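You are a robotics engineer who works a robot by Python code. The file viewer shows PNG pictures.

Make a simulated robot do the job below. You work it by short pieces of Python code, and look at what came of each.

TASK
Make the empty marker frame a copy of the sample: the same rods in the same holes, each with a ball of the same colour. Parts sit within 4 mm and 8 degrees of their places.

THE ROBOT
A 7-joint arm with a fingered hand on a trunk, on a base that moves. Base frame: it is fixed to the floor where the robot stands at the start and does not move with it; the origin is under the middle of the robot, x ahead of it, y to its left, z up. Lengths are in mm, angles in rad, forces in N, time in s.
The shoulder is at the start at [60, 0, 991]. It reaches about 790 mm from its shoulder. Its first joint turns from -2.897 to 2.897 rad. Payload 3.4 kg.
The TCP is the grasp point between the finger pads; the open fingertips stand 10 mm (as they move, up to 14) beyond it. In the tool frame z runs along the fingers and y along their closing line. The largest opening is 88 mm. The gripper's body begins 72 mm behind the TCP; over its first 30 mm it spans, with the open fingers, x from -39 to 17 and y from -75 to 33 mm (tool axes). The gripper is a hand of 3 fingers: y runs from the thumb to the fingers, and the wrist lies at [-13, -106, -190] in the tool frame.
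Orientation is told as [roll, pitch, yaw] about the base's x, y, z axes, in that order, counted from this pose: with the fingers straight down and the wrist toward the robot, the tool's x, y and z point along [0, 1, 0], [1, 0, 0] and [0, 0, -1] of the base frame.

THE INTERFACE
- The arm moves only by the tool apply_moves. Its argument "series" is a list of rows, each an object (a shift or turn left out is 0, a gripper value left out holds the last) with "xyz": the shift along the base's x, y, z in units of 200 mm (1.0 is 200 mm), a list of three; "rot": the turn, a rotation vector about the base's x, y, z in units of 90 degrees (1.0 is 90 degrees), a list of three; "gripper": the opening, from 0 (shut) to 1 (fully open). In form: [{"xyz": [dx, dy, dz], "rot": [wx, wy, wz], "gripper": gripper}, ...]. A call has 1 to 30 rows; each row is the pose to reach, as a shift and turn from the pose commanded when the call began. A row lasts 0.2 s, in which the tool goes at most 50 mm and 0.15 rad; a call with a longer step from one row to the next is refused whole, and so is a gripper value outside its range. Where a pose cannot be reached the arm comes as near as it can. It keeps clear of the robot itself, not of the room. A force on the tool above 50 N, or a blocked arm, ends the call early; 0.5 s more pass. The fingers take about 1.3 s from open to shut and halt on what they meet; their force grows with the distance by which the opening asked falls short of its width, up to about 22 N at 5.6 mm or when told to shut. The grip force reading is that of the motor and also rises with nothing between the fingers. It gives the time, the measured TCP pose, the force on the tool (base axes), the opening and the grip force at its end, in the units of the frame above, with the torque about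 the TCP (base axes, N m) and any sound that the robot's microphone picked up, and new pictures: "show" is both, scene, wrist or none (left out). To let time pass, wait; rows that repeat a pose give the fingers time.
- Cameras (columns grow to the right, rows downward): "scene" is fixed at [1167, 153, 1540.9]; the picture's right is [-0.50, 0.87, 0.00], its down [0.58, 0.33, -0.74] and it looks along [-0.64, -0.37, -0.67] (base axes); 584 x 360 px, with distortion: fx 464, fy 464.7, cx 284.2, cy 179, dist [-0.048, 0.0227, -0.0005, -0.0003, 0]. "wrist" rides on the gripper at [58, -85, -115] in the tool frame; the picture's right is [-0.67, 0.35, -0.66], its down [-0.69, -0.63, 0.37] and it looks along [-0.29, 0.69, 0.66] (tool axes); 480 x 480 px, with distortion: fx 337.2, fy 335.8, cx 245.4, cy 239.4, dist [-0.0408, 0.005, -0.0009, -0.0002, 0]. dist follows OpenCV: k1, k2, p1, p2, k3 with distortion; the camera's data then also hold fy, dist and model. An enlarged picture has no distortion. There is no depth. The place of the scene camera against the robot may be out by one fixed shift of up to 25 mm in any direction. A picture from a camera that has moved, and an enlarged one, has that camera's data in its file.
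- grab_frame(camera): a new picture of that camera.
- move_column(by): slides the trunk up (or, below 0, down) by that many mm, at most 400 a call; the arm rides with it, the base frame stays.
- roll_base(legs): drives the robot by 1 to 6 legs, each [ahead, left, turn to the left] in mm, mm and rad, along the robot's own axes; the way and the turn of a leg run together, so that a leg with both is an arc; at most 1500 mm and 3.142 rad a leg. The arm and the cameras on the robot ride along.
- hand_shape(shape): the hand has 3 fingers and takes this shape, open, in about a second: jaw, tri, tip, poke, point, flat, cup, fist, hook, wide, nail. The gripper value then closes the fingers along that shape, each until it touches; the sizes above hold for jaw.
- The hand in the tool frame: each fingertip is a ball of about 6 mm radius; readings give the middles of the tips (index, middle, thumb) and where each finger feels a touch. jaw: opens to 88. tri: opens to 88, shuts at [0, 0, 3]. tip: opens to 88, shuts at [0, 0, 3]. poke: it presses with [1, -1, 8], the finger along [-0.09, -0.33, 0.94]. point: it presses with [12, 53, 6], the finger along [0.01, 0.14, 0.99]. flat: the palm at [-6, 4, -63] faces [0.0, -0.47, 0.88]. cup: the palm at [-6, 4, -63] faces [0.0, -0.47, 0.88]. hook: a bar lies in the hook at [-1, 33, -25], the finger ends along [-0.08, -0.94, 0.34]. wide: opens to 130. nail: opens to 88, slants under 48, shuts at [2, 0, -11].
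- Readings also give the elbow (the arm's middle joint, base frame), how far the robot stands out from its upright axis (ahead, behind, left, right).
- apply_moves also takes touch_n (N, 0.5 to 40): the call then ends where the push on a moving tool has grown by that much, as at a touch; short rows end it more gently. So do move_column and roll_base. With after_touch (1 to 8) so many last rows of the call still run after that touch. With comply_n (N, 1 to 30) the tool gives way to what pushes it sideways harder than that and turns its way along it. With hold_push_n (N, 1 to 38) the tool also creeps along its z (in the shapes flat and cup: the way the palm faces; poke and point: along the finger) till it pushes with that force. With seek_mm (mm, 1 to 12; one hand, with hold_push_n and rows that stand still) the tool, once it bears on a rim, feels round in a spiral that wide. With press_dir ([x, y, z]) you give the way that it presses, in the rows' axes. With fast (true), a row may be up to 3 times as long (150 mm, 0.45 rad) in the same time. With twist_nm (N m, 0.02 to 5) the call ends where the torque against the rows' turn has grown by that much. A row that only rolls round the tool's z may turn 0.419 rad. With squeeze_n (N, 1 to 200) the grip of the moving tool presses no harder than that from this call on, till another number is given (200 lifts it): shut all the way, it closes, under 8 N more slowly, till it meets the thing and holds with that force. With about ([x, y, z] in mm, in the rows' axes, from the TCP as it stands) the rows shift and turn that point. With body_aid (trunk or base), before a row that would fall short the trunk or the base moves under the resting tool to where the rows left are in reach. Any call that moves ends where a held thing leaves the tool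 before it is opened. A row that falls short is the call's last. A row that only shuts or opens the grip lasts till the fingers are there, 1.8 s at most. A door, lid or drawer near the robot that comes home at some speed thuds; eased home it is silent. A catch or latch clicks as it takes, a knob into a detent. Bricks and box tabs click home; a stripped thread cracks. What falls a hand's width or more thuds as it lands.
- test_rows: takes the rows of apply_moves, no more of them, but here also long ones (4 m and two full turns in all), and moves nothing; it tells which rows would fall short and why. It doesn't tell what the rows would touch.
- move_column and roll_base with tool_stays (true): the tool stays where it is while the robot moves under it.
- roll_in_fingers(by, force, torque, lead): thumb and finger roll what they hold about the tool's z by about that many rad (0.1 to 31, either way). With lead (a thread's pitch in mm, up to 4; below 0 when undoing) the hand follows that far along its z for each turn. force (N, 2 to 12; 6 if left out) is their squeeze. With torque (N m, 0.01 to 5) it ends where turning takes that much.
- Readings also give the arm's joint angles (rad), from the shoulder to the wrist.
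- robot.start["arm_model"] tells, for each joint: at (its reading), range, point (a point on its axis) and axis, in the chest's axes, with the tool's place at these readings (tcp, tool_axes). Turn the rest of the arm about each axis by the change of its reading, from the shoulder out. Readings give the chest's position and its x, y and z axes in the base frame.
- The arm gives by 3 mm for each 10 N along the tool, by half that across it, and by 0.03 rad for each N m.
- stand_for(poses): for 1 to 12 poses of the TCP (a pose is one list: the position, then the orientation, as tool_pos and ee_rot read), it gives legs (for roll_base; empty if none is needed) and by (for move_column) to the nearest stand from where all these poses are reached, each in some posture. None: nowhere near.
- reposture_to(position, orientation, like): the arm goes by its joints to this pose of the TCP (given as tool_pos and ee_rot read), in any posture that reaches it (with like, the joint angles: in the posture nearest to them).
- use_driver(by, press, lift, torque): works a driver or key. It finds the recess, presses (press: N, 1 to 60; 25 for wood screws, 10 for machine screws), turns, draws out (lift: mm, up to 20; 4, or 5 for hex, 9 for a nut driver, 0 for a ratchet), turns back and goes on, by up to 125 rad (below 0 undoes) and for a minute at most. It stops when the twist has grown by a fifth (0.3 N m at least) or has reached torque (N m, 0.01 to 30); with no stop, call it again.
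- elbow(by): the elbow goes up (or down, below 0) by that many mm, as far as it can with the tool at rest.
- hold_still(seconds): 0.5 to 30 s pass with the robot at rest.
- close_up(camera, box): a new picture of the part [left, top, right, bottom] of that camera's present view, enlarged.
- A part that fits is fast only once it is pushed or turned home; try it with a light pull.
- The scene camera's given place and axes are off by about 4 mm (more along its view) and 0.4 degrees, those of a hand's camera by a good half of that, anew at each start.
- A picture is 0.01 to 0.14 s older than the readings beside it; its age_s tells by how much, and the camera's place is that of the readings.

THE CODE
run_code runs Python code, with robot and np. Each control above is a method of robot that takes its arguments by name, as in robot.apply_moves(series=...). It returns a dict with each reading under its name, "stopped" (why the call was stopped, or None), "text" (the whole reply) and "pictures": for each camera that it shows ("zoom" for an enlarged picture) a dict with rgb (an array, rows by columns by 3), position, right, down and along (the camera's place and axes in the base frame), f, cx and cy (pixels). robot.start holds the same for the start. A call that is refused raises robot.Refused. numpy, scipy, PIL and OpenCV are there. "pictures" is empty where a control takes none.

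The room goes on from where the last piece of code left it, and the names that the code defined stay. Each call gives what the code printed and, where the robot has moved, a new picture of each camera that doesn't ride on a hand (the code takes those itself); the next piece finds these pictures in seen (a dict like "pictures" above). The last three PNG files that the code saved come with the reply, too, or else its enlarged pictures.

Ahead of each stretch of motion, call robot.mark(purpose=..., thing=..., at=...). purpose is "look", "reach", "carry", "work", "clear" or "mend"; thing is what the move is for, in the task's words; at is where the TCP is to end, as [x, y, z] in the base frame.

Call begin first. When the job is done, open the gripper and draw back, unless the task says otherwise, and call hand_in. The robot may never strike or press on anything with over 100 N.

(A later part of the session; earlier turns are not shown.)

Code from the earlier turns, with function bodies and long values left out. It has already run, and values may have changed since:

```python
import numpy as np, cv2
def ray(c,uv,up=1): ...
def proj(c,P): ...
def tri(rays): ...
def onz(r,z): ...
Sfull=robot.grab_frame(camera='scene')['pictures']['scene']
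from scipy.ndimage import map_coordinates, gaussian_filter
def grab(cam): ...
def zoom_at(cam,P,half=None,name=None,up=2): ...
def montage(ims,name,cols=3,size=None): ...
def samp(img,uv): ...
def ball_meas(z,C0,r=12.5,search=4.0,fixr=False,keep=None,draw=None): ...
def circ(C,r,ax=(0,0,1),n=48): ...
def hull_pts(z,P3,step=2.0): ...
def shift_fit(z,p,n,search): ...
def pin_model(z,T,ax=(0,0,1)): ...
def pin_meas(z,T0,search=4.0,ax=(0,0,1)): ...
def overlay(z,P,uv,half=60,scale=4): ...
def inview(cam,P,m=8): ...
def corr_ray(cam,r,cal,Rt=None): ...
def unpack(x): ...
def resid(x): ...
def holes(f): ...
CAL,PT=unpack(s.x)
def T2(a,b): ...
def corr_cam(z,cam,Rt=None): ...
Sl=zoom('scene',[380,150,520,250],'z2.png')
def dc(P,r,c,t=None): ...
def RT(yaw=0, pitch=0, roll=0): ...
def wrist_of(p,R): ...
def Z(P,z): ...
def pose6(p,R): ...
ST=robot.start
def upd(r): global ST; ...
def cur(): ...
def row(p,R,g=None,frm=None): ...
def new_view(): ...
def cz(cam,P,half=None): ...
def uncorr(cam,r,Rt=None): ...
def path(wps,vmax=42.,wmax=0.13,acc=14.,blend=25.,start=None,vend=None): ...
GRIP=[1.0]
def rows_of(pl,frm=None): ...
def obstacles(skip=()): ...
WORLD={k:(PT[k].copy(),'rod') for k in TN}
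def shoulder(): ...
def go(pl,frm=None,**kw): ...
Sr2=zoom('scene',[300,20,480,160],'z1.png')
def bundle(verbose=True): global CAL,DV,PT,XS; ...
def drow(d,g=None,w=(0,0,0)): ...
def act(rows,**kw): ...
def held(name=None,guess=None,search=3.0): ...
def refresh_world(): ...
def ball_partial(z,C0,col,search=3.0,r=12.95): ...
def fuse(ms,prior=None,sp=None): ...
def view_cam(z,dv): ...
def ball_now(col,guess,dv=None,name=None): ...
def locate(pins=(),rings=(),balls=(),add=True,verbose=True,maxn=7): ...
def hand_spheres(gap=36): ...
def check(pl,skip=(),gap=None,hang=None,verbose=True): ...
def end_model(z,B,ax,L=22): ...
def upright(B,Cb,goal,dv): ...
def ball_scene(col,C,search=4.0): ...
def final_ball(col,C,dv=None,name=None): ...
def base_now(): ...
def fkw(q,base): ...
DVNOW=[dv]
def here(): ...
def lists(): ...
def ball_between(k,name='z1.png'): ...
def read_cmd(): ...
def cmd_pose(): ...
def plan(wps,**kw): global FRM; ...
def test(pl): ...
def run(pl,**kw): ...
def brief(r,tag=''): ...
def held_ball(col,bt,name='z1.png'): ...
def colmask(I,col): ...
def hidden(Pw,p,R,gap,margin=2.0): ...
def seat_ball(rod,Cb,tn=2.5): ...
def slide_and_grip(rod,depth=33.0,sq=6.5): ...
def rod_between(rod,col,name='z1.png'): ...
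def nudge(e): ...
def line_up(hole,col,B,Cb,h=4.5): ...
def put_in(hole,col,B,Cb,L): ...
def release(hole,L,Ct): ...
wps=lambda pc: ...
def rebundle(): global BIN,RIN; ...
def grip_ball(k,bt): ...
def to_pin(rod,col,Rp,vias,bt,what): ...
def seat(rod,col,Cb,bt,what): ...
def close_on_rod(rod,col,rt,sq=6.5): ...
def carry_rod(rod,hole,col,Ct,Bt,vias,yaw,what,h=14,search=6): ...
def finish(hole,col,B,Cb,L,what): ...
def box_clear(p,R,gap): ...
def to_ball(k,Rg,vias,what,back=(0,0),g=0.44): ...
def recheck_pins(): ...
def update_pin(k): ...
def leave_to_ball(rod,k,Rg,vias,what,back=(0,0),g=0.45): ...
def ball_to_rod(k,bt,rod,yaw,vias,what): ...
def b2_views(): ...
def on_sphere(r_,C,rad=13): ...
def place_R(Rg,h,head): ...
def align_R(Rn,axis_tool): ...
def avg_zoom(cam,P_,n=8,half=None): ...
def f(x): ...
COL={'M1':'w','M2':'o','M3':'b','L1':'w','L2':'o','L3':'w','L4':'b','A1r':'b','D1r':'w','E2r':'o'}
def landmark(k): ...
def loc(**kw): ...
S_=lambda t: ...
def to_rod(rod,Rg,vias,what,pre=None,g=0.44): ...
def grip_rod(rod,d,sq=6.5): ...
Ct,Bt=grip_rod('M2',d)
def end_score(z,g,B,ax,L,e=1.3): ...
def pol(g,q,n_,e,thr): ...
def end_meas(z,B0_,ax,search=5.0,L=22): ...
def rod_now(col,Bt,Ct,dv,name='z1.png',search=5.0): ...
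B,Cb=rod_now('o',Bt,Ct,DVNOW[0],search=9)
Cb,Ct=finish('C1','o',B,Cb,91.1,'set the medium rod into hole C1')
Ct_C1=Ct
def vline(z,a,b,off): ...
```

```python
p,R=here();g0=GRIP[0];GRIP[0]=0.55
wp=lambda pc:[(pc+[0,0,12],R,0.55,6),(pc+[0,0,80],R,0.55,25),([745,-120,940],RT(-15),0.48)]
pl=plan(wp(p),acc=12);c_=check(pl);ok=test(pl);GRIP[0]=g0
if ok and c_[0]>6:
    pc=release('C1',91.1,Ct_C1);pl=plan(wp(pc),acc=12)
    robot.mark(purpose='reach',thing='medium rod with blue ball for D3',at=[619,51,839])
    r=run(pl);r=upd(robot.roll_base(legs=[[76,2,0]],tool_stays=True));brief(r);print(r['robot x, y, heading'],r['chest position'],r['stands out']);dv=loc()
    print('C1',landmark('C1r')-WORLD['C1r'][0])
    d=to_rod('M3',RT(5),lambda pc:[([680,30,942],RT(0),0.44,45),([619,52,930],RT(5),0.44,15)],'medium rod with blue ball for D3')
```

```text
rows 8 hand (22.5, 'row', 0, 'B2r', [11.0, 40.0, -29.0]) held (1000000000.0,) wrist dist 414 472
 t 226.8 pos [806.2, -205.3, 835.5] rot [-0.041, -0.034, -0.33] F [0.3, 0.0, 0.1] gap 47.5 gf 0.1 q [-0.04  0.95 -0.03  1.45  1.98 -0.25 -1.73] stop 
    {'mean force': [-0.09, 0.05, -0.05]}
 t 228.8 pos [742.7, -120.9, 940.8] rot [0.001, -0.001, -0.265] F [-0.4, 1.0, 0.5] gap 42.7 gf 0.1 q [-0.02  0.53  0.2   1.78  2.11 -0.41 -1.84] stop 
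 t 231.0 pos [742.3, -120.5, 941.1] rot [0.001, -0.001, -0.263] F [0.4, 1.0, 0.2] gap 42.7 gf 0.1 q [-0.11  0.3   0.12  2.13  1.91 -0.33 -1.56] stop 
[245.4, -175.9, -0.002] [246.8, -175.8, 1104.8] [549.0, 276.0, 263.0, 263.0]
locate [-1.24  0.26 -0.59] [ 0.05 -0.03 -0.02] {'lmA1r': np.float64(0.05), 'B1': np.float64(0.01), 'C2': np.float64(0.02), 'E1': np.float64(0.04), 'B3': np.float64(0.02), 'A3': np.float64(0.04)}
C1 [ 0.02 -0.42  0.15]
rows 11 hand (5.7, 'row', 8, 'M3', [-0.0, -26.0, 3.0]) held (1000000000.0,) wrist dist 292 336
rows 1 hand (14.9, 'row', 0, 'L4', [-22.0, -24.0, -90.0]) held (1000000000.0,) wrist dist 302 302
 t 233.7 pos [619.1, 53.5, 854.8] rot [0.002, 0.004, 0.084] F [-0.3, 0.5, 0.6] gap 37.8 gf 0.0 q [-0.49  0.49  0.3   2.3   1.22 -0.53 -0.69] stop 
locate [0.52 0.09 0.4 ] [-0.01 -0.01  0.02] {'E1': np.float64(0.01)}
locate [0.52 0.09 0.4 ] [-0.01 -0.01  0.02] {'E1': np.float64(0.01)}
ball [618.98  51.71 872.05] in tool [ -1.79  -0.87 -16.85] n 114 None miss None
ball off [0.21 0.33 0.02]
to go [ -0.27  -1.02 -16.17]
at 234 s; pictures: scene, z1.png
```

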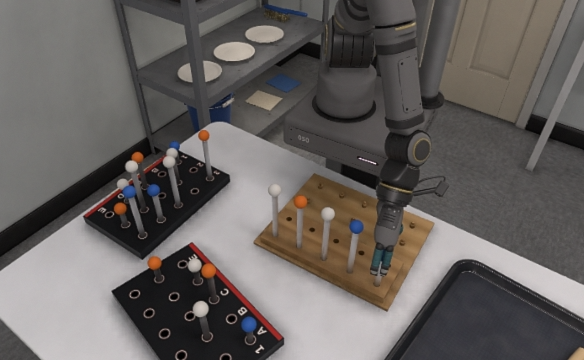

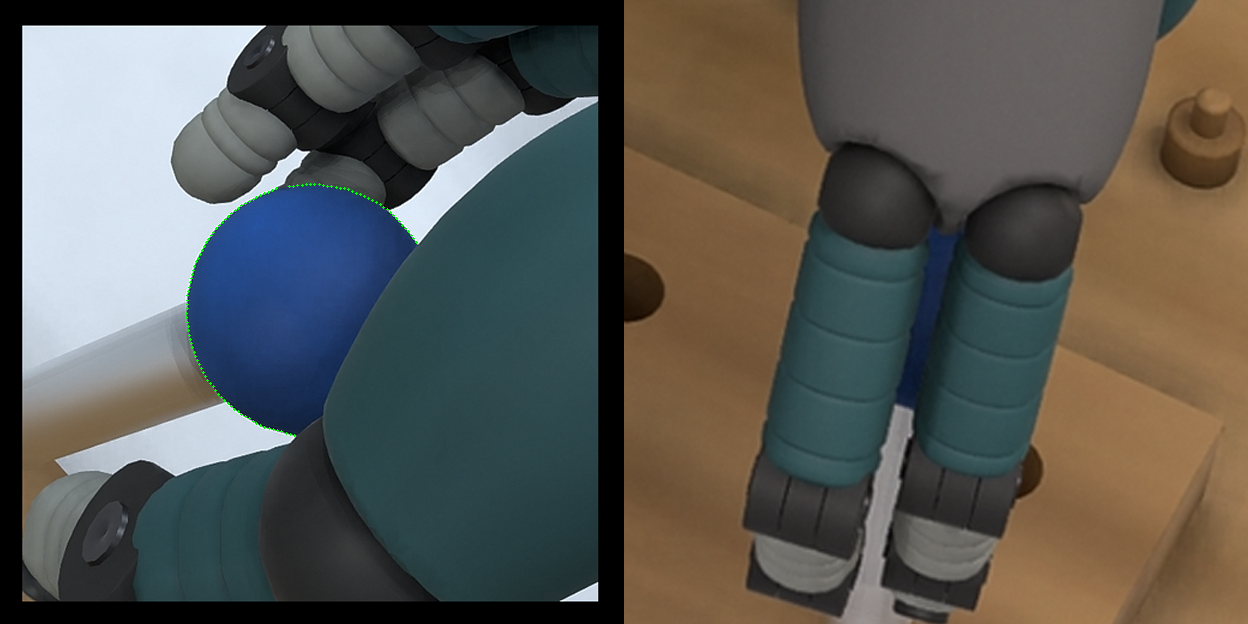

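```python
Ct,Bt=grip_rod('M3',d)
if np.linalg.norm((Ct-Bt)[:2])<12:
    AX=lambda y:align_R(RT(y),Ct-Bt)
    B,Cb=carry_rod('M3','D3','b',Ct,Bt,lambda p,R,hov,Rp:[(p+[0,0,55],R,0,25),([750,-20,975],AX(-5),0,70),(Z(hov,985)+[-8,20,0],Rp,0,40)],-19,'medium rod with blue ball to hole D3',search=9)
```

```text
t 236.4 pos [617.9, 51.1, 836.4] rot [0.002, 0.004, 0.085] F [0.0, -0.2, 0.7] gap 1.5 gf 6.0 q [-0.49  0.56  0.3   2.29  1.13 -0.56 -0.6 ] stop 
    {'touch': [[3.6, 2.0, 3.4], [-5.6, 6.8, 4.8], [-2.0, -4.4, 2.4]]}
tips [[7.2, 2.3, 3.0], [-6.9, 9.6, 4.3], [0.0, -7.6, 2.4]]
locate [ 0.15 -0.12  0.58] [-0.02 -0.01  0.  ] {'E1': np.float64(0.01)}
locate [ 0.15 -0.12  0.58] [-0.02 -0.01  0.  ] {'E1': np.float64(0.01)}
ball [619.45  48.3  871.96] in tool [ -2.73   1.04 -34.99] n 66 None miss None
ball off [ 0.69 -3.08 -0.07] Ct [ -2.73   1.04 -34.99] Bt [ 0.19  1.17 75.17]
rows 21 hand (15.3, 'row', 0, 'L4', [-22.0, 10.0, -88.0]) held (31.5, 'row', 3, 'L4') wrist dist 294 492
rows 1 hand (42.3, 'row', 0, 'E2r', [1.0, -33.0, -4.0]) held (1000000000.0,) wrist dist 496 496
 t 241.0 pos [890.3, -296.6, 868.3] rot [-0.03, -0.003, -0.327] F [-0.3, -0.6, -0.5] gap 1.1 gf 6.6 q [ 0.34  0.95  0.23  1.34  2.26 -0.32 -2.32] stop 
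    {'touch': [[4.1, 2.4, 3.3], [-4.3, 7.7, 3.0], [-1.0, -4.8, 3.0]]}
tips [[7.5, 1.0, 2.8], [-6.9, 9.6, 4.3], [0.0, -7.6, 2.4]]
locate [-1.45  0.25 -0.1 ] [-0.01  0.02  0.04] {'D3': np.float64(0.02), 'D2': np.float64(0.04), 'C3': np.float64(0.06), 'E3': np.float64(0.03)}
   two cameras against length: [-0.03  0.02  0.12]
end [ 892.99 -295.8   792.69] tool [ 4.13  3.53 75.43] miss 0.07 | ball [ 891.53 -300.42  902.66] tool [ -4.04   3.93 -34.35] scene | len 110.1 lean deg [-0.76 -2.41]
diff [ -1.47  -1.73 -14.95]
at 241 s; pictures: scene, z1.png
```

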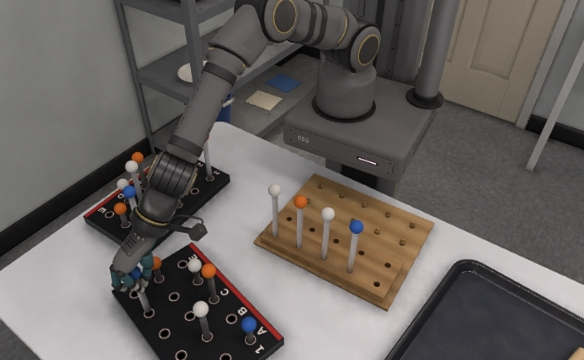

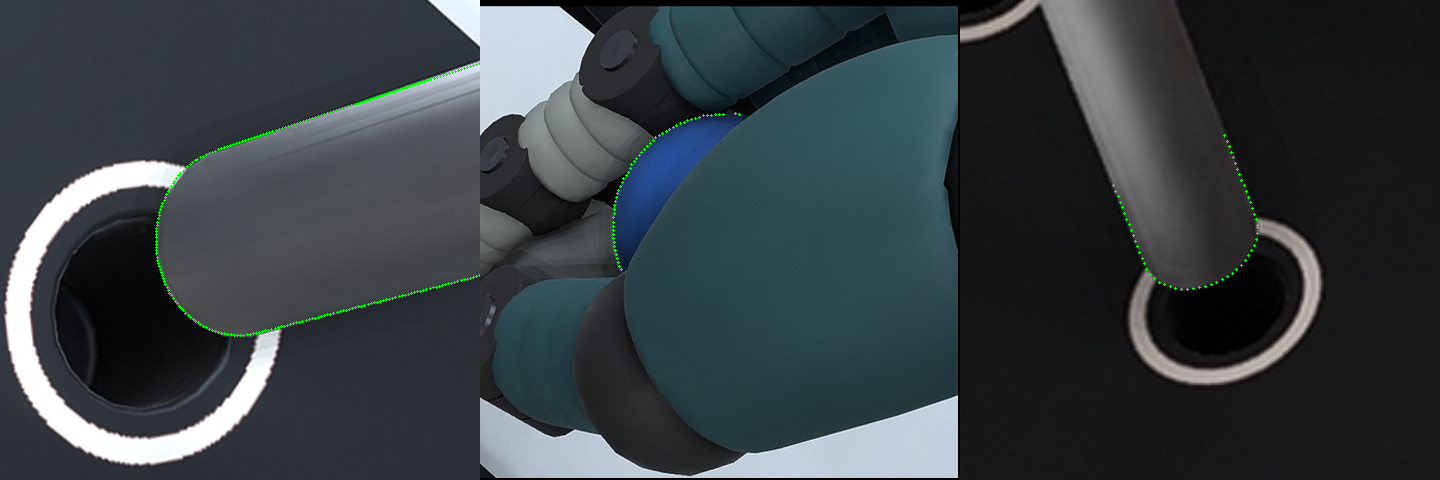

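```python
Cb,Ct=finish('D3','b',B,Cb,91.1,'set the medium rod into hole D3')
```

```text
move [ -0.47   1.44 -10.45] [-2.41  0.76  0.  ]
 t 242.1 pos [890.9, -295.2, 857.1] rot [-0.074, 0.0, -0.325] F [-0.1, 0.0, -0.3] gap 1.1 gf 6.6 q [ 0.28  0.97  0.17  1.32  2.23 -0.32 -2.27] stop 
    {'touch': [[4.1, 2.1, 3.4], [-5.1, 6.8, 2.8], [0.6, -3.4, 2.7]]}
locate [-0.17 -0.08  0.6 ] [-0.02  0.   -0.  ] {'D3': np.float64(0.03), 'D2': np.float64(0.04), 'C3': np.float64(0.02), 'E3': np.float64(0.07)}
   two cameras against length: [ 0.  0. -0.]
end [ 890.94 -297.36  782.13] tool [ 3.7   0.86 75.5 ] miss 0.01 | ball [ 891.52 -297.27  892.34] tool [ -4.2    1.39 -34.42] scene | len 110.2 lean deg [0.3  0.05]
diff [ 0.58 -0.16 -4.4 ]
 t 244.2 pos [890.1, -295.1, 834.6] rot [-0.074, 0.0, -0.327] F [-0.4, -0.1, 1.2] gap 1.1 gf 6.0 q [ 0.26  1.03  0.14  1.3   2.19 -0.29 -2.22] stop 
    {'touch': [[3.5, 2.3, 3.0], [-5.4, 6.2, 2.8], [-1.2, -4.1, 3.6]]}
locate [-0.11 -0.32 -0.66] [-0.01  0.01  0.02] {'D3': np.float64(0.03), 'D2': np.float64(0.03), 'C3': np.float64(0.03), 'E3': np.float64(0.03)}
ball [ 892.01 -298.37  869.13] in tool [ -4.75   2.86 -34.94] n 57 45 miss 0.02
ball from its place [ 0.49 -0.84  0.3 ]
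at 244 s; pictures: scene, z1.png, z2.png
```

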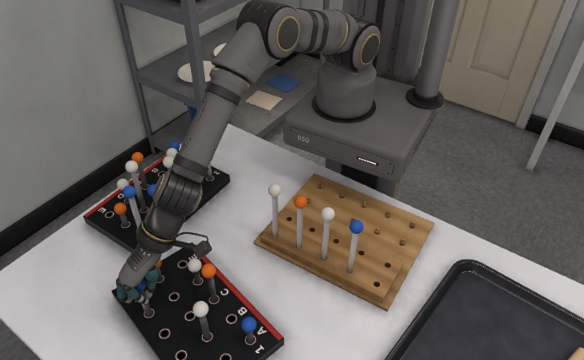

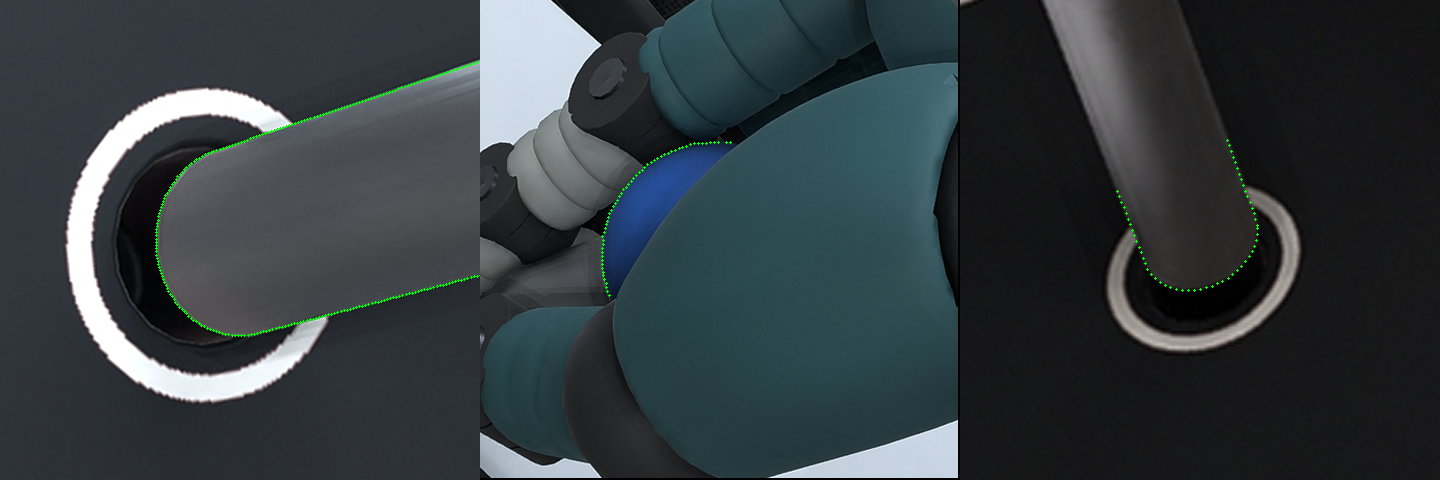

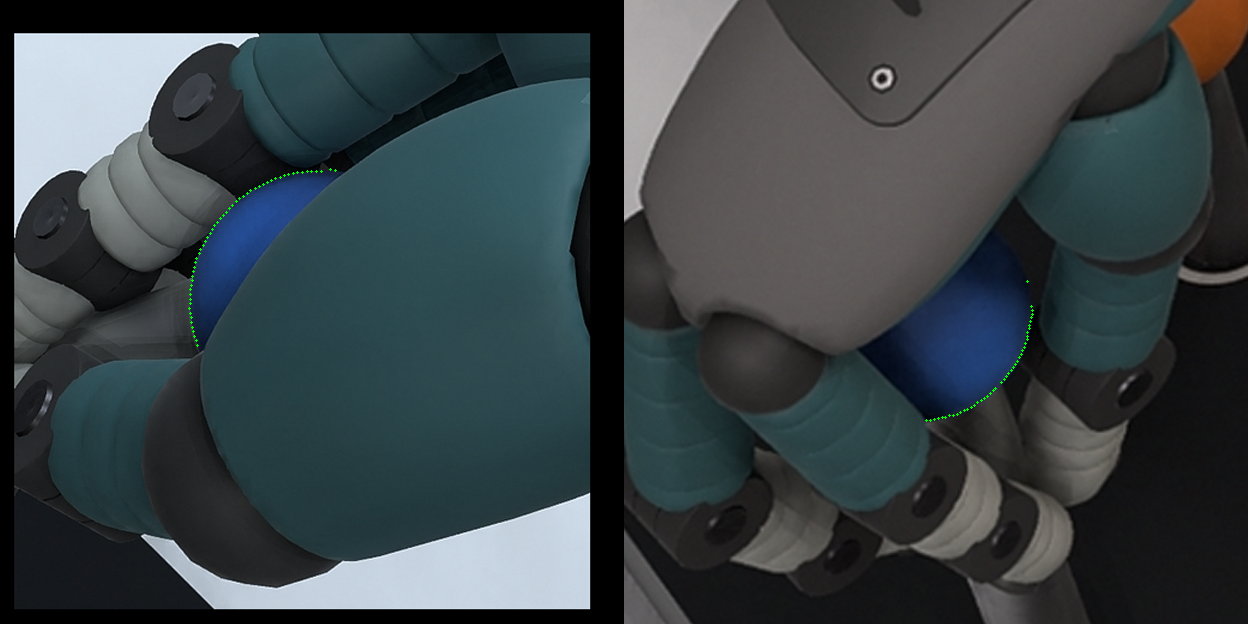

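```python
COL['D3r']='b';R=here()[1]
d=to_rod('L4',RT(-35),lambda pc:[(pc+[0,0,12],R,0.55,6),(pc+[0,0,100],R,0.55,30),([625,-18,972],RT(-35),0.44,22)],'long rod with blue ball for E3',pre=('D3',91.1,Ct))
print('D3',landmark('D3r')-WORLD['D3r'][0])
```

```text
rows 17 hand (5.7, 'row', 14, 'L4', [0.0, -26.0, 3.0]) held (1000000000.0,) wrist dist 306 495
rows 1 hand (19.6, 'row', 0, 'L3', [-11.0, 35.0, -37.0]) held (1000000000.0,) wrist dist 308 308
 t 246.0 pos [891.1, -294.8, 833.0] rot [-0.074, 0.0, -0.327] F [0.7, -0.3, 0.0] gap 49.6 gf 0.1 q [ 0.26  1.03  0.13  1.3   2.19 -0.28 -2.22] stop 
    {'mean force': [0.19, -0.08, 0.52]}
 t 249.9 pos [615.4, -10.1, 895.6] rot [0.003, -0.005, -0.612] F [-0.1, -0.9, -0.7] gap 39.1 gf 0.0 q [-0.56  0.36  0.25  2.28  1.96 -0.8  -0.76] stop 
locate [ 0.84 -0.48 -1.58] [-0.   -0.03  0.04] {'lmA1r': np.float64(0.1), 'B1': np.float64(0.04), 'lmB2r': np.float64(0.06), 'A2': np.float64(0.03), 'C2': np.float64(0.05), 'A3': np.float64(0.03), 'B3': np.float64(0.05)}
locate [ 0.84 -0.48 -1.57] [-0.   -0.03  0.04] {'lmA1r': np.float64(0.1), 'B1': np.float64(0.04), 'lmB2r': np.float64(0.06), 'A2': np.float64(0.04), 'C2': np.float64(0.05), 'A3': np.float64(0.03), 'B3': np.float64(0.05)}
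ball [615.44  -9.02 911.97] in tool [  0.88  -1.45 -17.95] n 127 150 miss 0.05
ball off [-0.02 -0.01 -0.06]
to go [  0.44   2.33 -15.  ]
D3 [-0.06 -0.49  0.15]
at 250 s; pictures: scene, z1.png
```

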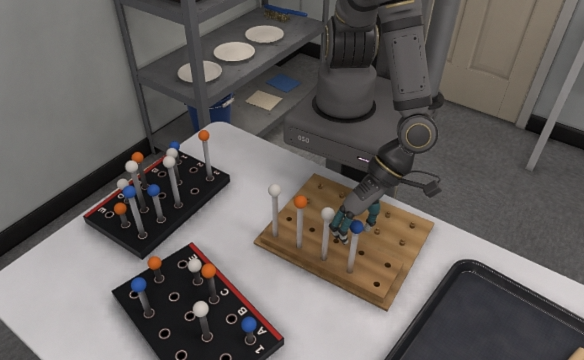

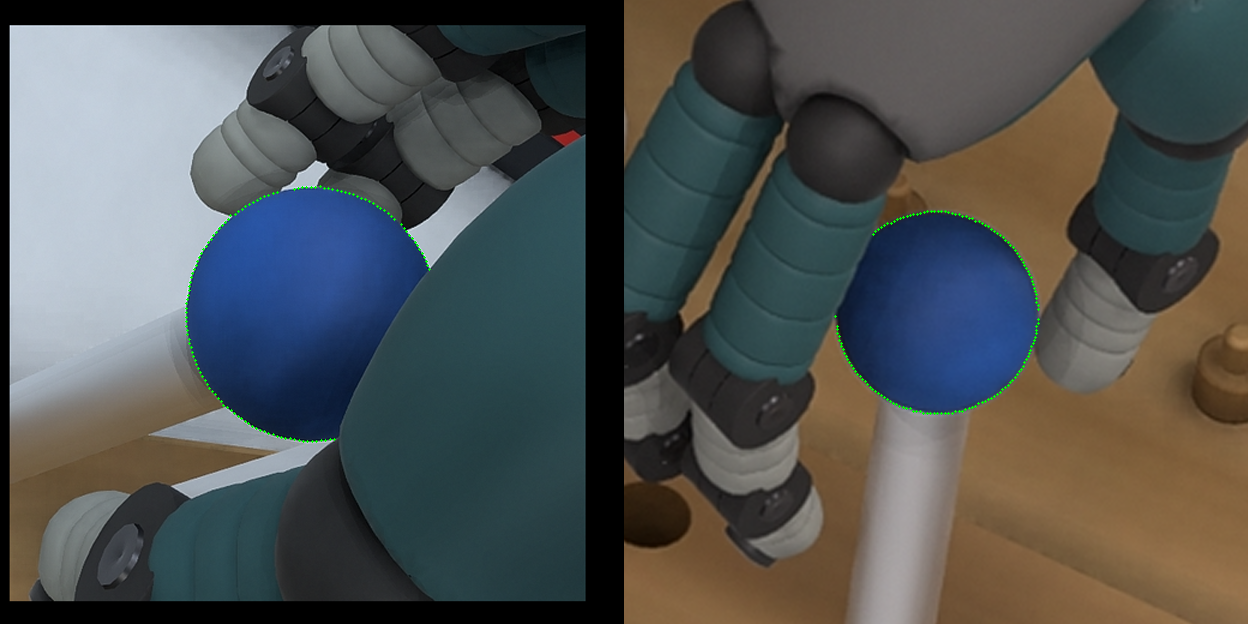

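```python
Ct,Bt=grip_rod('L4',d)
if np.linalg.norm((Ct-Bt)[:2])<14:
    AX=lambda y:align_R(RT(y),Ct-Bt)
    B,Cb=carry_rod('L4','E3','b',Ct,Bt,lambda p,R,hov,Rp:[(p+[0,0,55],R,0,25),([735,-75,1020],AX(-28),0,70),(Z(hov,1030)+[-4,6,0],Rp,0,40)],-19,'long rod with blue ball to hole E3',search=12)
```

```text
t 252.9 pos [615.5, -6.3, 879.0] rot [0.003, -0.005, -0.612] F [1.0, 0.8, 0.4] gap 5.0 gf 4.6 q [-0.57  0.42  0.24  2.26  1.91 -0.79 -0.7 ] stop 
    {'touch': [[2.7, 2.2, 2.4], [-5.0, 4.4, 3.8], [-0.5, -6.1, 1.4]]}
tips [[7.3, 4.5, 1.7], [-6.8, 9.4, 4.1], [0.9, -10.2, 1.4]]
locate [-1.49  0.06 -0.45] [ 0.01 -0.    0.02] {'lmA1r': np.float64(0.05), 'B1': np.float64(0.06), 'lmB2r': np.float64(0.04), 'A2': np.float64(0.05), 'C2': np.float64(0.04), 'A3': np.float64(0.07), 'B3': np.float64(0.04)}
locate [-1.49  0.07 -0.45] [ 0.01 -0.    0.02] {'lmA1r': np.float64(0.05), 'B1': np.float64(0.06), 'lmB2r': np.float64(0.05), 'A2': np.float64(0.04), 'C2': np.float64(0.04), 'A3': np.float64(0.07), 'B3': np.float64(0.04)}
ball [615.56  -8.75 912.07] in tool [ -1.06   2.88 -33.51] n 74 75 miss 0.06
ball off [0.09 0.26 0.04] Ct [ -1.06   2.88 -33.51] Bt [ -1.16   2.35 116.76]
rows 21 hand (21.1, 'row', 0, 'L3', [-11.0, 28.0, -29.0]) held (18.8, 'row', 11, 'C1r') wrist dist 305 484
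rows 1 hand (29.0, 'row', 0, 'E2r', [0.0, -30.0, 3.0]) held (1000000000.0,) wrist dist 484 484
 t 258.5 pos [870.4, -349.1, 909.0] rot [0.003, -0.001, -0.334] F [-0.5, 0.7, 0.2] gap 4.4 gf 6.4 q [ 0.64  0.88  0.48  1.4   2.24 -0.38 -2.49] stop 
    {'touch': [[3.1, 3.0, 2.8], [-6.4, 5.1, 2.8], [-1.1, -5.1, 2.8]]}
tips [[7.4, 4.5, 2.3], [-8.2, 8.4, 3.7], [-0.1, -9.7, 1.8]]
locate [-1.3   0.01 -0.79] [ 0.03 -0.03 -0.01] {'lmD3r': np.float64(0.1), 'lmE2r': np.float64(0.08), 'E3': np.float64(0.09)}
   two cameras against length: [ 1.04 -1.86 -2.  ]
end [ 864.37 -350.2   791.33] tool [ -3.01  -4.26 116.87] miss 2.3 | ball [ 872.45 -351.39  941.3 ] tool [ -0.96   3.96 -33.09] scene | len 150.2 lean deg [ 3.08 -0.46]
diff [  9.    -0.31 -13.59]
at 258 s; pictures: scene, z1.png
```

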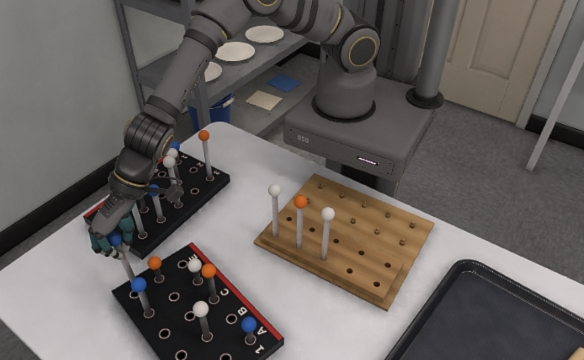

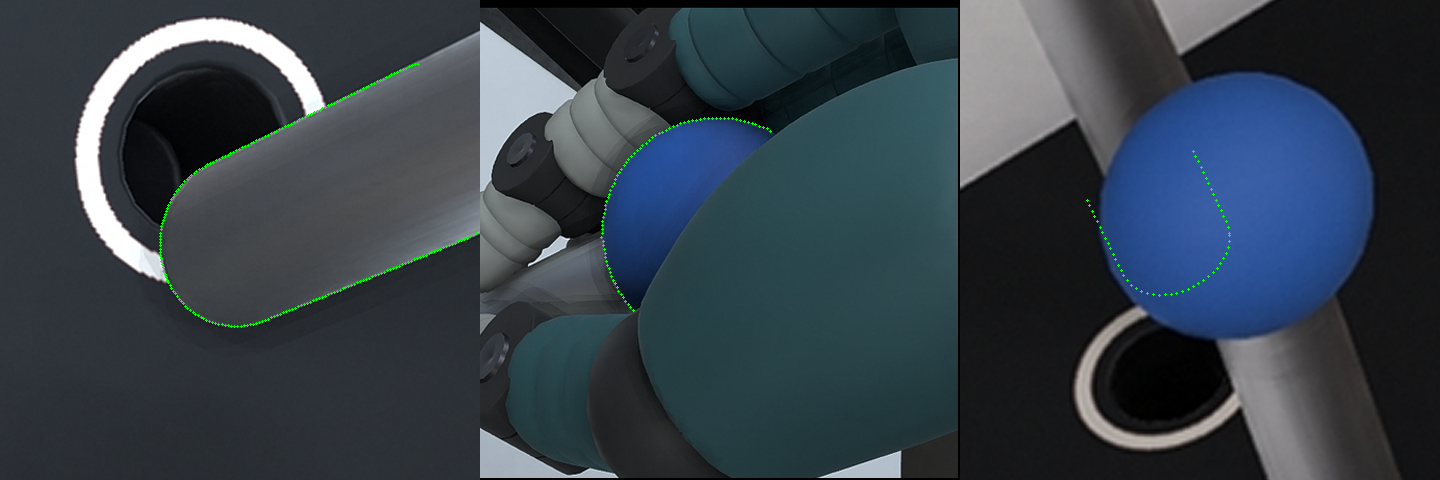

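```python
Cb,Ct=finish('E3','b',B,Cb,131.1,'set the long rod into hole E3')
```

```text
move [ 2.71  0.62 -9.02] [-0.46 -3.08  0.  ]
 t 259.3 pos [873.0, -348.8, 900.4] rot [0.011, -0.054, -0.332] F [-0.1, 0.6, -0.7] gap 4.4 gf 6.6 q [ 0.59  0.87  0.39  1.44  2.18 -0.27 -2.38] stop 
    {'touch': [[2.5, 2.9, 3.0], [-5.9, 4.9, 2.7], [-1.0, -5.2, 2.9]]}
locate [ 1.08 -0.94  0.32] [ 0.02 -0.   -0.  ] {'lmD3r': np.float64(0.03), 'lmE2r': np.float64(0.01), 'E3': np.float64(0.03)}
   two cameras against length: [-0.03  0.03  0.12]
end [ 872.46 -351.37  783.51] tool [ -3.38  -7.32 116.96] miss 0.03 | ball [ 873.61 -350.69  933.59] tool [ -0.68   1.64 -32.84] scene | len 150.1 lean deg [0.44 0.26]
diff [ 0.91  0.86 -5.78]
 t 262.4 pos [873.6, -347.8, 876.5] rot [0.009, -0.054, -0.332] F [0.0, -0.2, 1.4] gap 4.3 gf 5.8 q [ 0.53  0.91  0.31  1.43  2.13 -0.21 -2.3 ] stop stopped in row 8: the force on the tool changed by as much as was aske
    {'touch': [[2.4, 3.2, 3.8], [-5.9, 4.9, 3.6], [-1.2, -5.6, 1.3]]}
locate [-0.04 -0.17 -0.98] [ 0.02 -0.01 -0.  ] {'lmD3r': np.float64(0.05), 'lmE2r': np.float64(0.01), 'E3': np.float64(0.03)}
ball [ 873.31 -349.12  908.92] in tool [ -0.86   1.94 -33.35] n 82 103 miss 0.09
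ball from its place [-0.06  1.39  0.09]
at 262 s; pictures: scene, z1.png, z2.png
```

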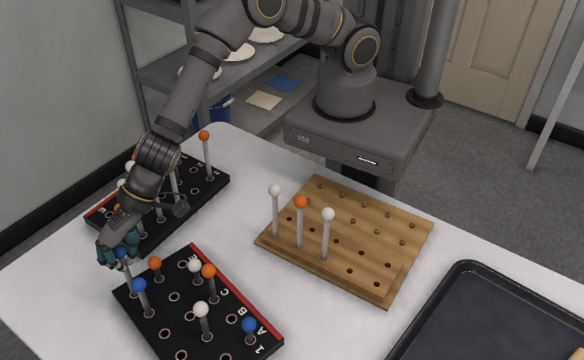

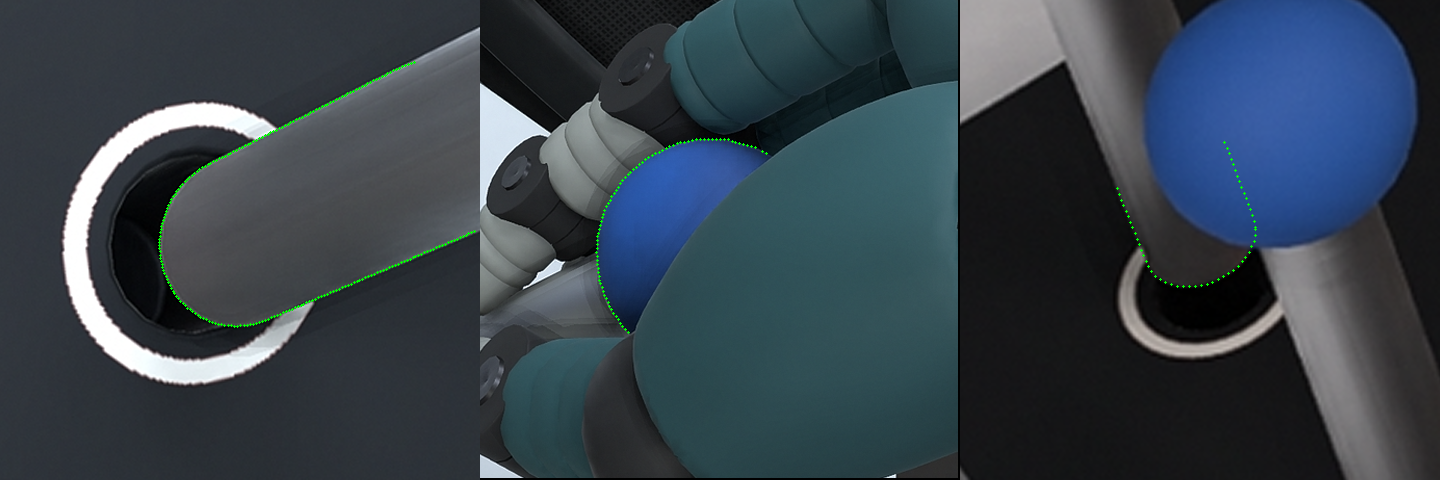

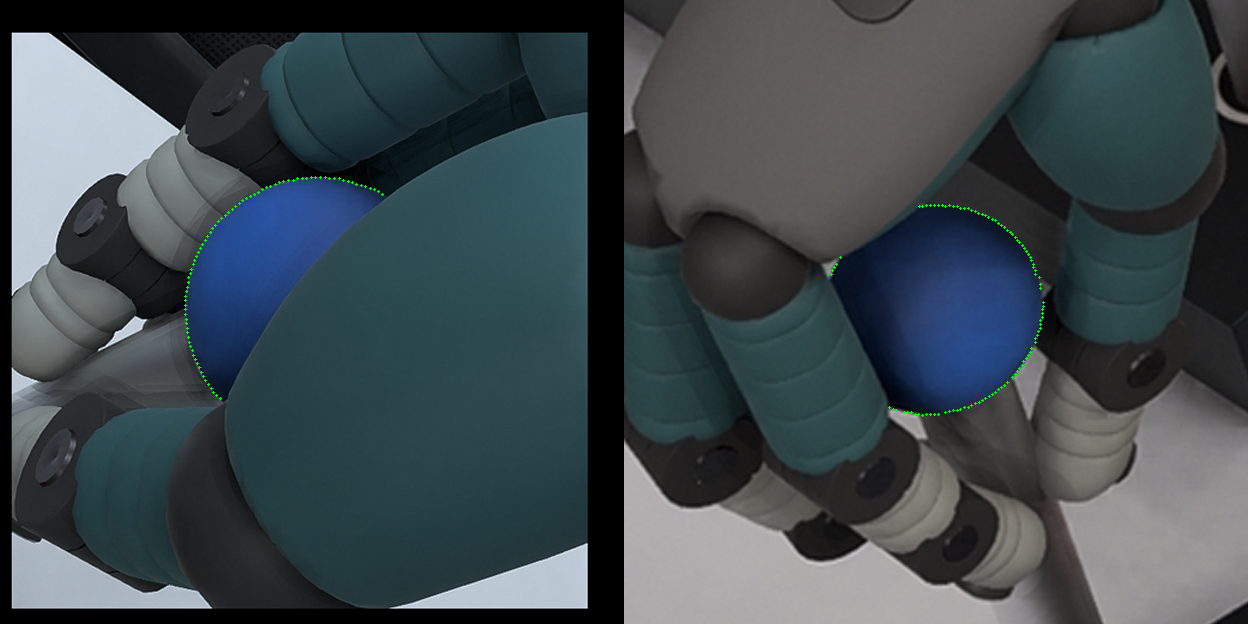

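```python
COL['E3r']='b';R=here()[1]
d=to_rod('L3',RT(-42),lambda pc:[(pc+[0,0,12],R,0.55,6),(pc+[0,0,90],R,0.55,22),([622,-76,970],RT(-42),0.44,20)],'long rod with white ball for C3',pre=('E3',131.1,Ct))
z,zs=cz('scene',WORLD['E3r'][0]);m=ball_partial(zs,WORLD['E3r'][0],'b',10);print('E3',onz(m['ray'],WORLD['E3r'][0][2]+0.15)-WORLD['E3r'][0],m['n'])
```

```text
rows 16 hand (5.7, 'row', 13, 'L3', [0.0, -26.0, 3.0]) held (1000000000.0,) wrist dist 275 476
rows 1 hand (14.8, 'row', 0, 'L2', [-11.0, 35.0, -37.0]) held (1000000000.0,) wrist dist 278 278
 t 264.0 pos [874.2, -348.2, 875.0] rot [0.009, -0.054, -0.332] F [-0.1, -0.1, -0.2] gap 47.1 gf 0.1 q [ 0.54  0.91  0.32  1.43  2.13 -0.21 -2.3 ] stop 
    {'mean force': [0.0, -0.06, 0.53]}
 t 268.4 pos [612.6, -68.5, 892.5] rot [0.003, -0.005, -0.731] F [0.3, 0.4, -0.2] gap 39.7 gf 0.0 q [-0.17  0.33  0.5   2.39  1.85 -0.83 -0.67] stop 
locate [-1.31 -0.53 -1.24] [-0.03 -0.01  0.01] {'lmA1r': np.float64(0.07), 'lmC1r': np.float64(0.01), 'B1': np.float64(0.06), 'lmD1r': np.float64(0.1), 'lmB2r': np.float64(0.04), 'C2': np.float64(0.03), 'D2': np.float64(0.1)}
locate [-1.3  -0.53 -1.24] [-0.03 -0.01  0.01] {'lmA1r': np.float64(0.07), 'lmC1r': np.float64(0.01), 'B1': np.float64(0.06), 'lmD1r': np.float64(0.11), 'lmB2r': np.float64(0.04), 'C2': np.float64(0.03), 'D2': np.float64(0.1)}
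ball [611.79 -68.91 912.04] in tool [  0.48   0.4  -20.78] n 101 153 miss 0.03
ball off [ 0.01 -0.07  0.01]
to go [  1.92   0.72 -12.23]
E3 [-0.25  0.15  0.15] 178
at 268 s; pictures: scene, z1.png
```

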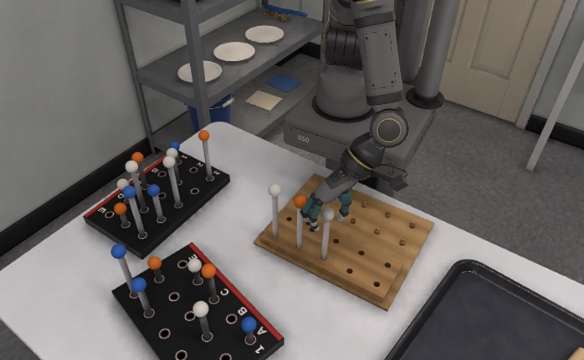

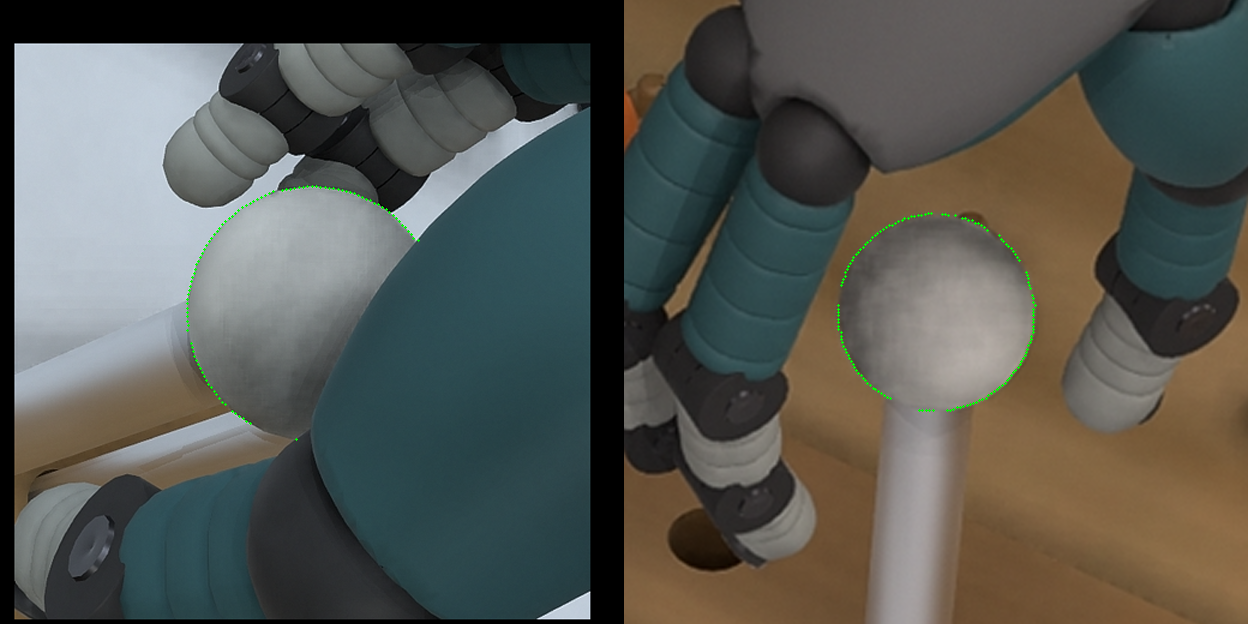

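```python
print(d, here()[0])
import inspect
from PIL import Image
w=robot.grab_frame(camera='wrist')['pictures']['wrist']; s=robot.grab_frame(camera='scene')['pictures']['scene']
Image.fromarray(w['rgb']).save('w0.png'); Image.fromarray(s['rgb']).resize((1168,720)).save('s0.png')
```

```text
[  1.92   0.72 -12.23] [611.3  -69.03 891.26]
at 268 s; pictures: w0.png, s0.png
```

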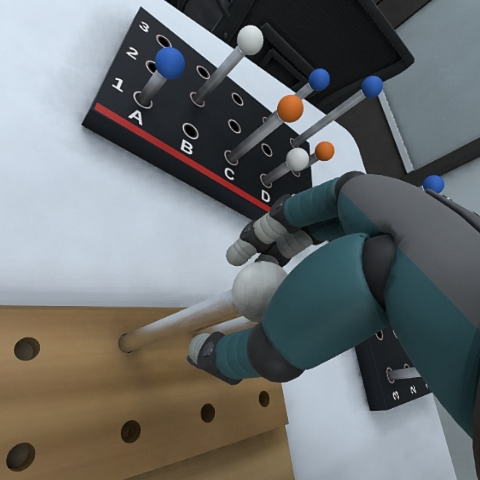

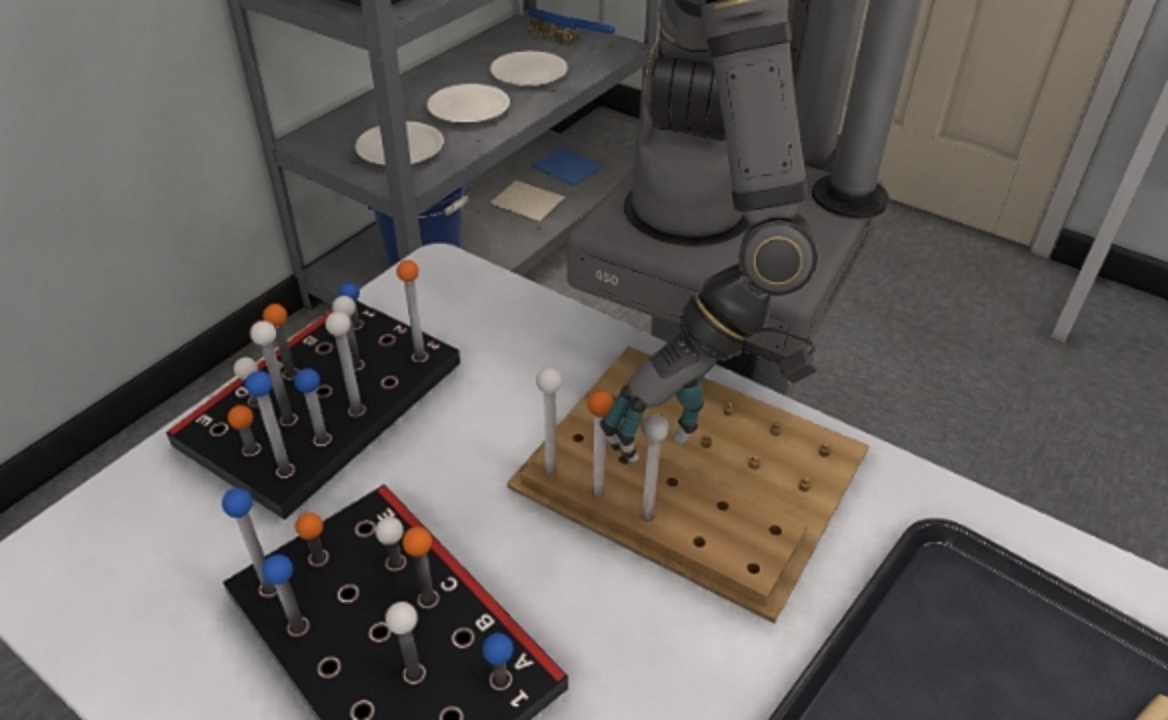

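```python
Ct,Bt=grip_rod('L3',d)
print(Ct,Bt)
AX=lambda y:align_R(RT(y),Ct-Bt)
B,Cb=carry_rod('L3','C3','w',Ct,Bt,lambda p,R,hov,Rp:[(p+[0,0,55],R,0,25),([735,-110,1020],AX(-30),0,70),(Z(hov,1030)+[-4,6,0],Rp,0,40)],-19,'long rod with white ball to hole C3',search=12)
```

```text
t 271.4 pos [614.7, -69.6, 879.8] rot [0.003, -0.003, -0.731] F [0.0, -1.2, -0.6] gap 3.8 gf 6.8 q [-0.18  0.38  0.48  2.38  1.8  -0.83 -0.62] stop 
    {'touch': [[3.1, 0.7, 1.6], [-6.5, 6.7, 2.7], [-0.9, -3.6, 2.1]]}
tips [[7.6, 1.1, 2.0], [-7.2, 9.4, 3.4], [0.4, -7.9, 1.8]]
locate [-1.66  1.73 -1.  ] [ 0.03 -0.03  0.03] {'lmA1r': np.float64(0.05), 'lmC1r': np.float64(0.04), 'B1': np.float64(0.06), 'lmD1r': np.float64(0.14), 'lmB2r': np.float64(0.02), 'C2': np.float64(0.09), 'D2': np.float64(0.04)}
locate [-1.66  1.73 -1.  ] [ 0.03 -0.03  0.03] {'lmA1r': np.float64(0.05), 'lmC1r': np.float64(0.04), 'B1': np.float64(0.05), 'lmD1r': np.float64(0.14), 'lmB2r': np.float64(0.02), 'C2': np.float64(0.09), 'D2': np.float64(0.04)}
ball [613.13 -72.92 912.28] in tool [ -3.58   3.53 -33.48] n 58 30 miss 0.22
ball off [ 1.34 -4.08  0.26] Ct [ -3.58   3.53 -33.48] Bt [ -1.25  -0.26 117.  ]
[ -3.58   3.53 -33.48] [ -1.25  -0.26 117.  ]
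rows 18 hand (17.2, 'row', 0, 'L2', [-11.0, 28.0, -29.0]) held (32.0, 'row', 11, 'B2r') wrist dist 275 495
rows 1 hand (35.7, 'row', 0, 'B2r', [1.0, -35.0, -12.0]) held (1000000000.0,) wrist dist 495 495
 t 275.5 pos [909.2, -241.4, 907.3] rot [-0.014, -0.025, -0.338] F [0.5, 0.4, 0.2] gap 0.2 gf 6.7 q [ 0.27  0.9   0.3   1.31  2.19 -0.44 -2.19] stop 
    {'touch': [[2.8, 0.6, 2.8], [-6.9, 5.5, 4.8], [-1.3, -3.6, 4.2]]}
tips [[7.0, 1.7, 2.7], [-7.9, 10.9, 4.3], [0.3, -8.6, 2.8]]
locate [-1.07 -0.2  -0.13] [ 0.   -0.02 -0.02] {'lmE3r': np.float64(0.04), 'C3': np.float64(0.02), 'B3': np.float64(0.02), 'C2': np.float64(0.02)}
   two cameras against length: [ 0.07 -0.12 -0.17]
end [ 913.69 -238.43  789.35] tool [  6.47   1.21 117.81] miss 0.12 | ball [ 907.3  -247.33  939.31] tool [ -6.12   1.92 -32.02] scene | len 150.4 lean deg [-2.44 -3.39]
diff [ -4.02  -6.12 -11.61]
at 276 s; pictures: scene, z1.png
```

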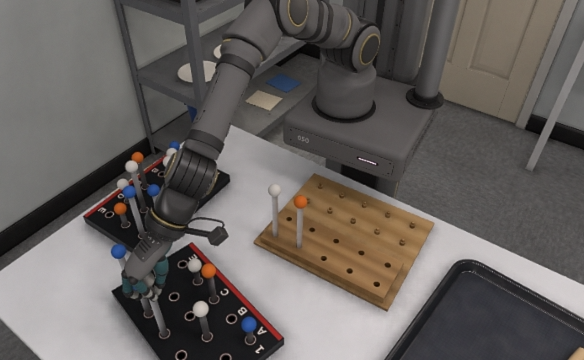

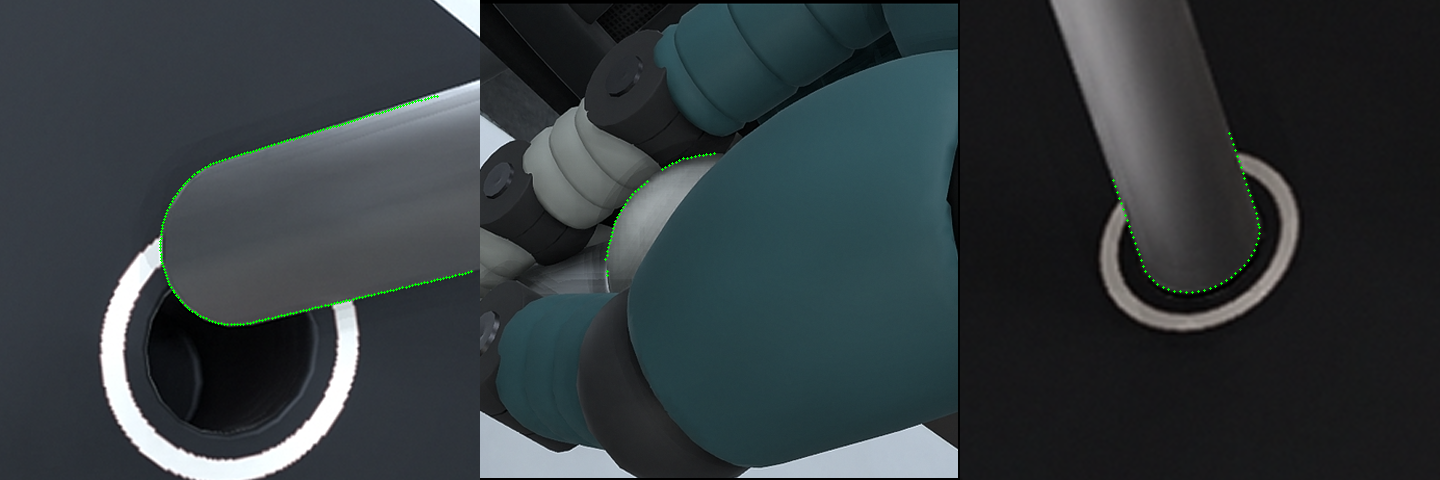

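```python
res=finish('C3','w',B,Cb,131.1,'set the long rod into hole C3')
print(res)
```

```text
move [ 0.99  0.86 -7.  ] [-3.39  2.44  0.  ]
 t 276.5 pos [910.8, -240.3, 899.8] rot [-0.089, -0.007, -0.337] F [-0.3, 0.0, -0.3] gap 0.2 gf 6.3 q [ 0.22  0.93  0.29  1.25  2.16 -0.52 -2.2 ] stop 
    {'touch': [[1.8, -0.7, 2.9], [-6.4, 6.3, 3.9], [-1.2, -4.1, 3.3]]}
locate [-0.31 -0.02 -0.04] [ 0.   -0.02 -0.  ] {'lmE3r': np.float64(0.04), 'C3': np.float64(0.02), 'B3': np.float64(0.03), 'C2': np.float64(0.03), 'D2': np.float64(0.03)}
   two cameras against length: [-0.03  0.    0.17]
end [ 909.94 -245.13  782.72] tool [  5.68   0.21 117.  ] miss 0.13 | ball [ 909.86 -245.09  932.75] tool [ -7.62   1.23 -32.44] wrist only | len 150.0 lean deg [-0.03  0.02]
diff [-0.27  0.58 -4.99]
 t 278.6 pos [909.4, -239.9, 878.0] rot [-0.089, -0.007, -0.337] F [0.5, 1.2, 0.2] gap 0.9 gf 4.1 q [ 0.2   0.98  0.25  1.25  2.13 -0.48 -2.14] stop 
    {'touch': [[2.4, -2.0, 2.8], [-5.9, 6.4, 2.9], [-0.4, -3.8, 3.1]]}
locate [ 0.88  0.68 -0.25] [-0.01  0.03  0.06] {'lmB2r': np.float64(0.01), 'C3': np.float64(0.07), 'B3': np.float64(0.05), 'C2': np.float64(0.02), 'lmE3r': np.float64(0.02), 'D2': np.float64(0.06)}
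ball [ 908.64 -243.74  909.19] in tool [ -7.59   0.15 -30.89] n 39 30 miss 0.04
ball from its place [-1.02  0.81  0.36]
(array([ 908.64, -243.74,  909.19]), array([ -7.59,   0.15, -30.89]))
at 279 s; pictures: scene, z1.png, z2.png
```

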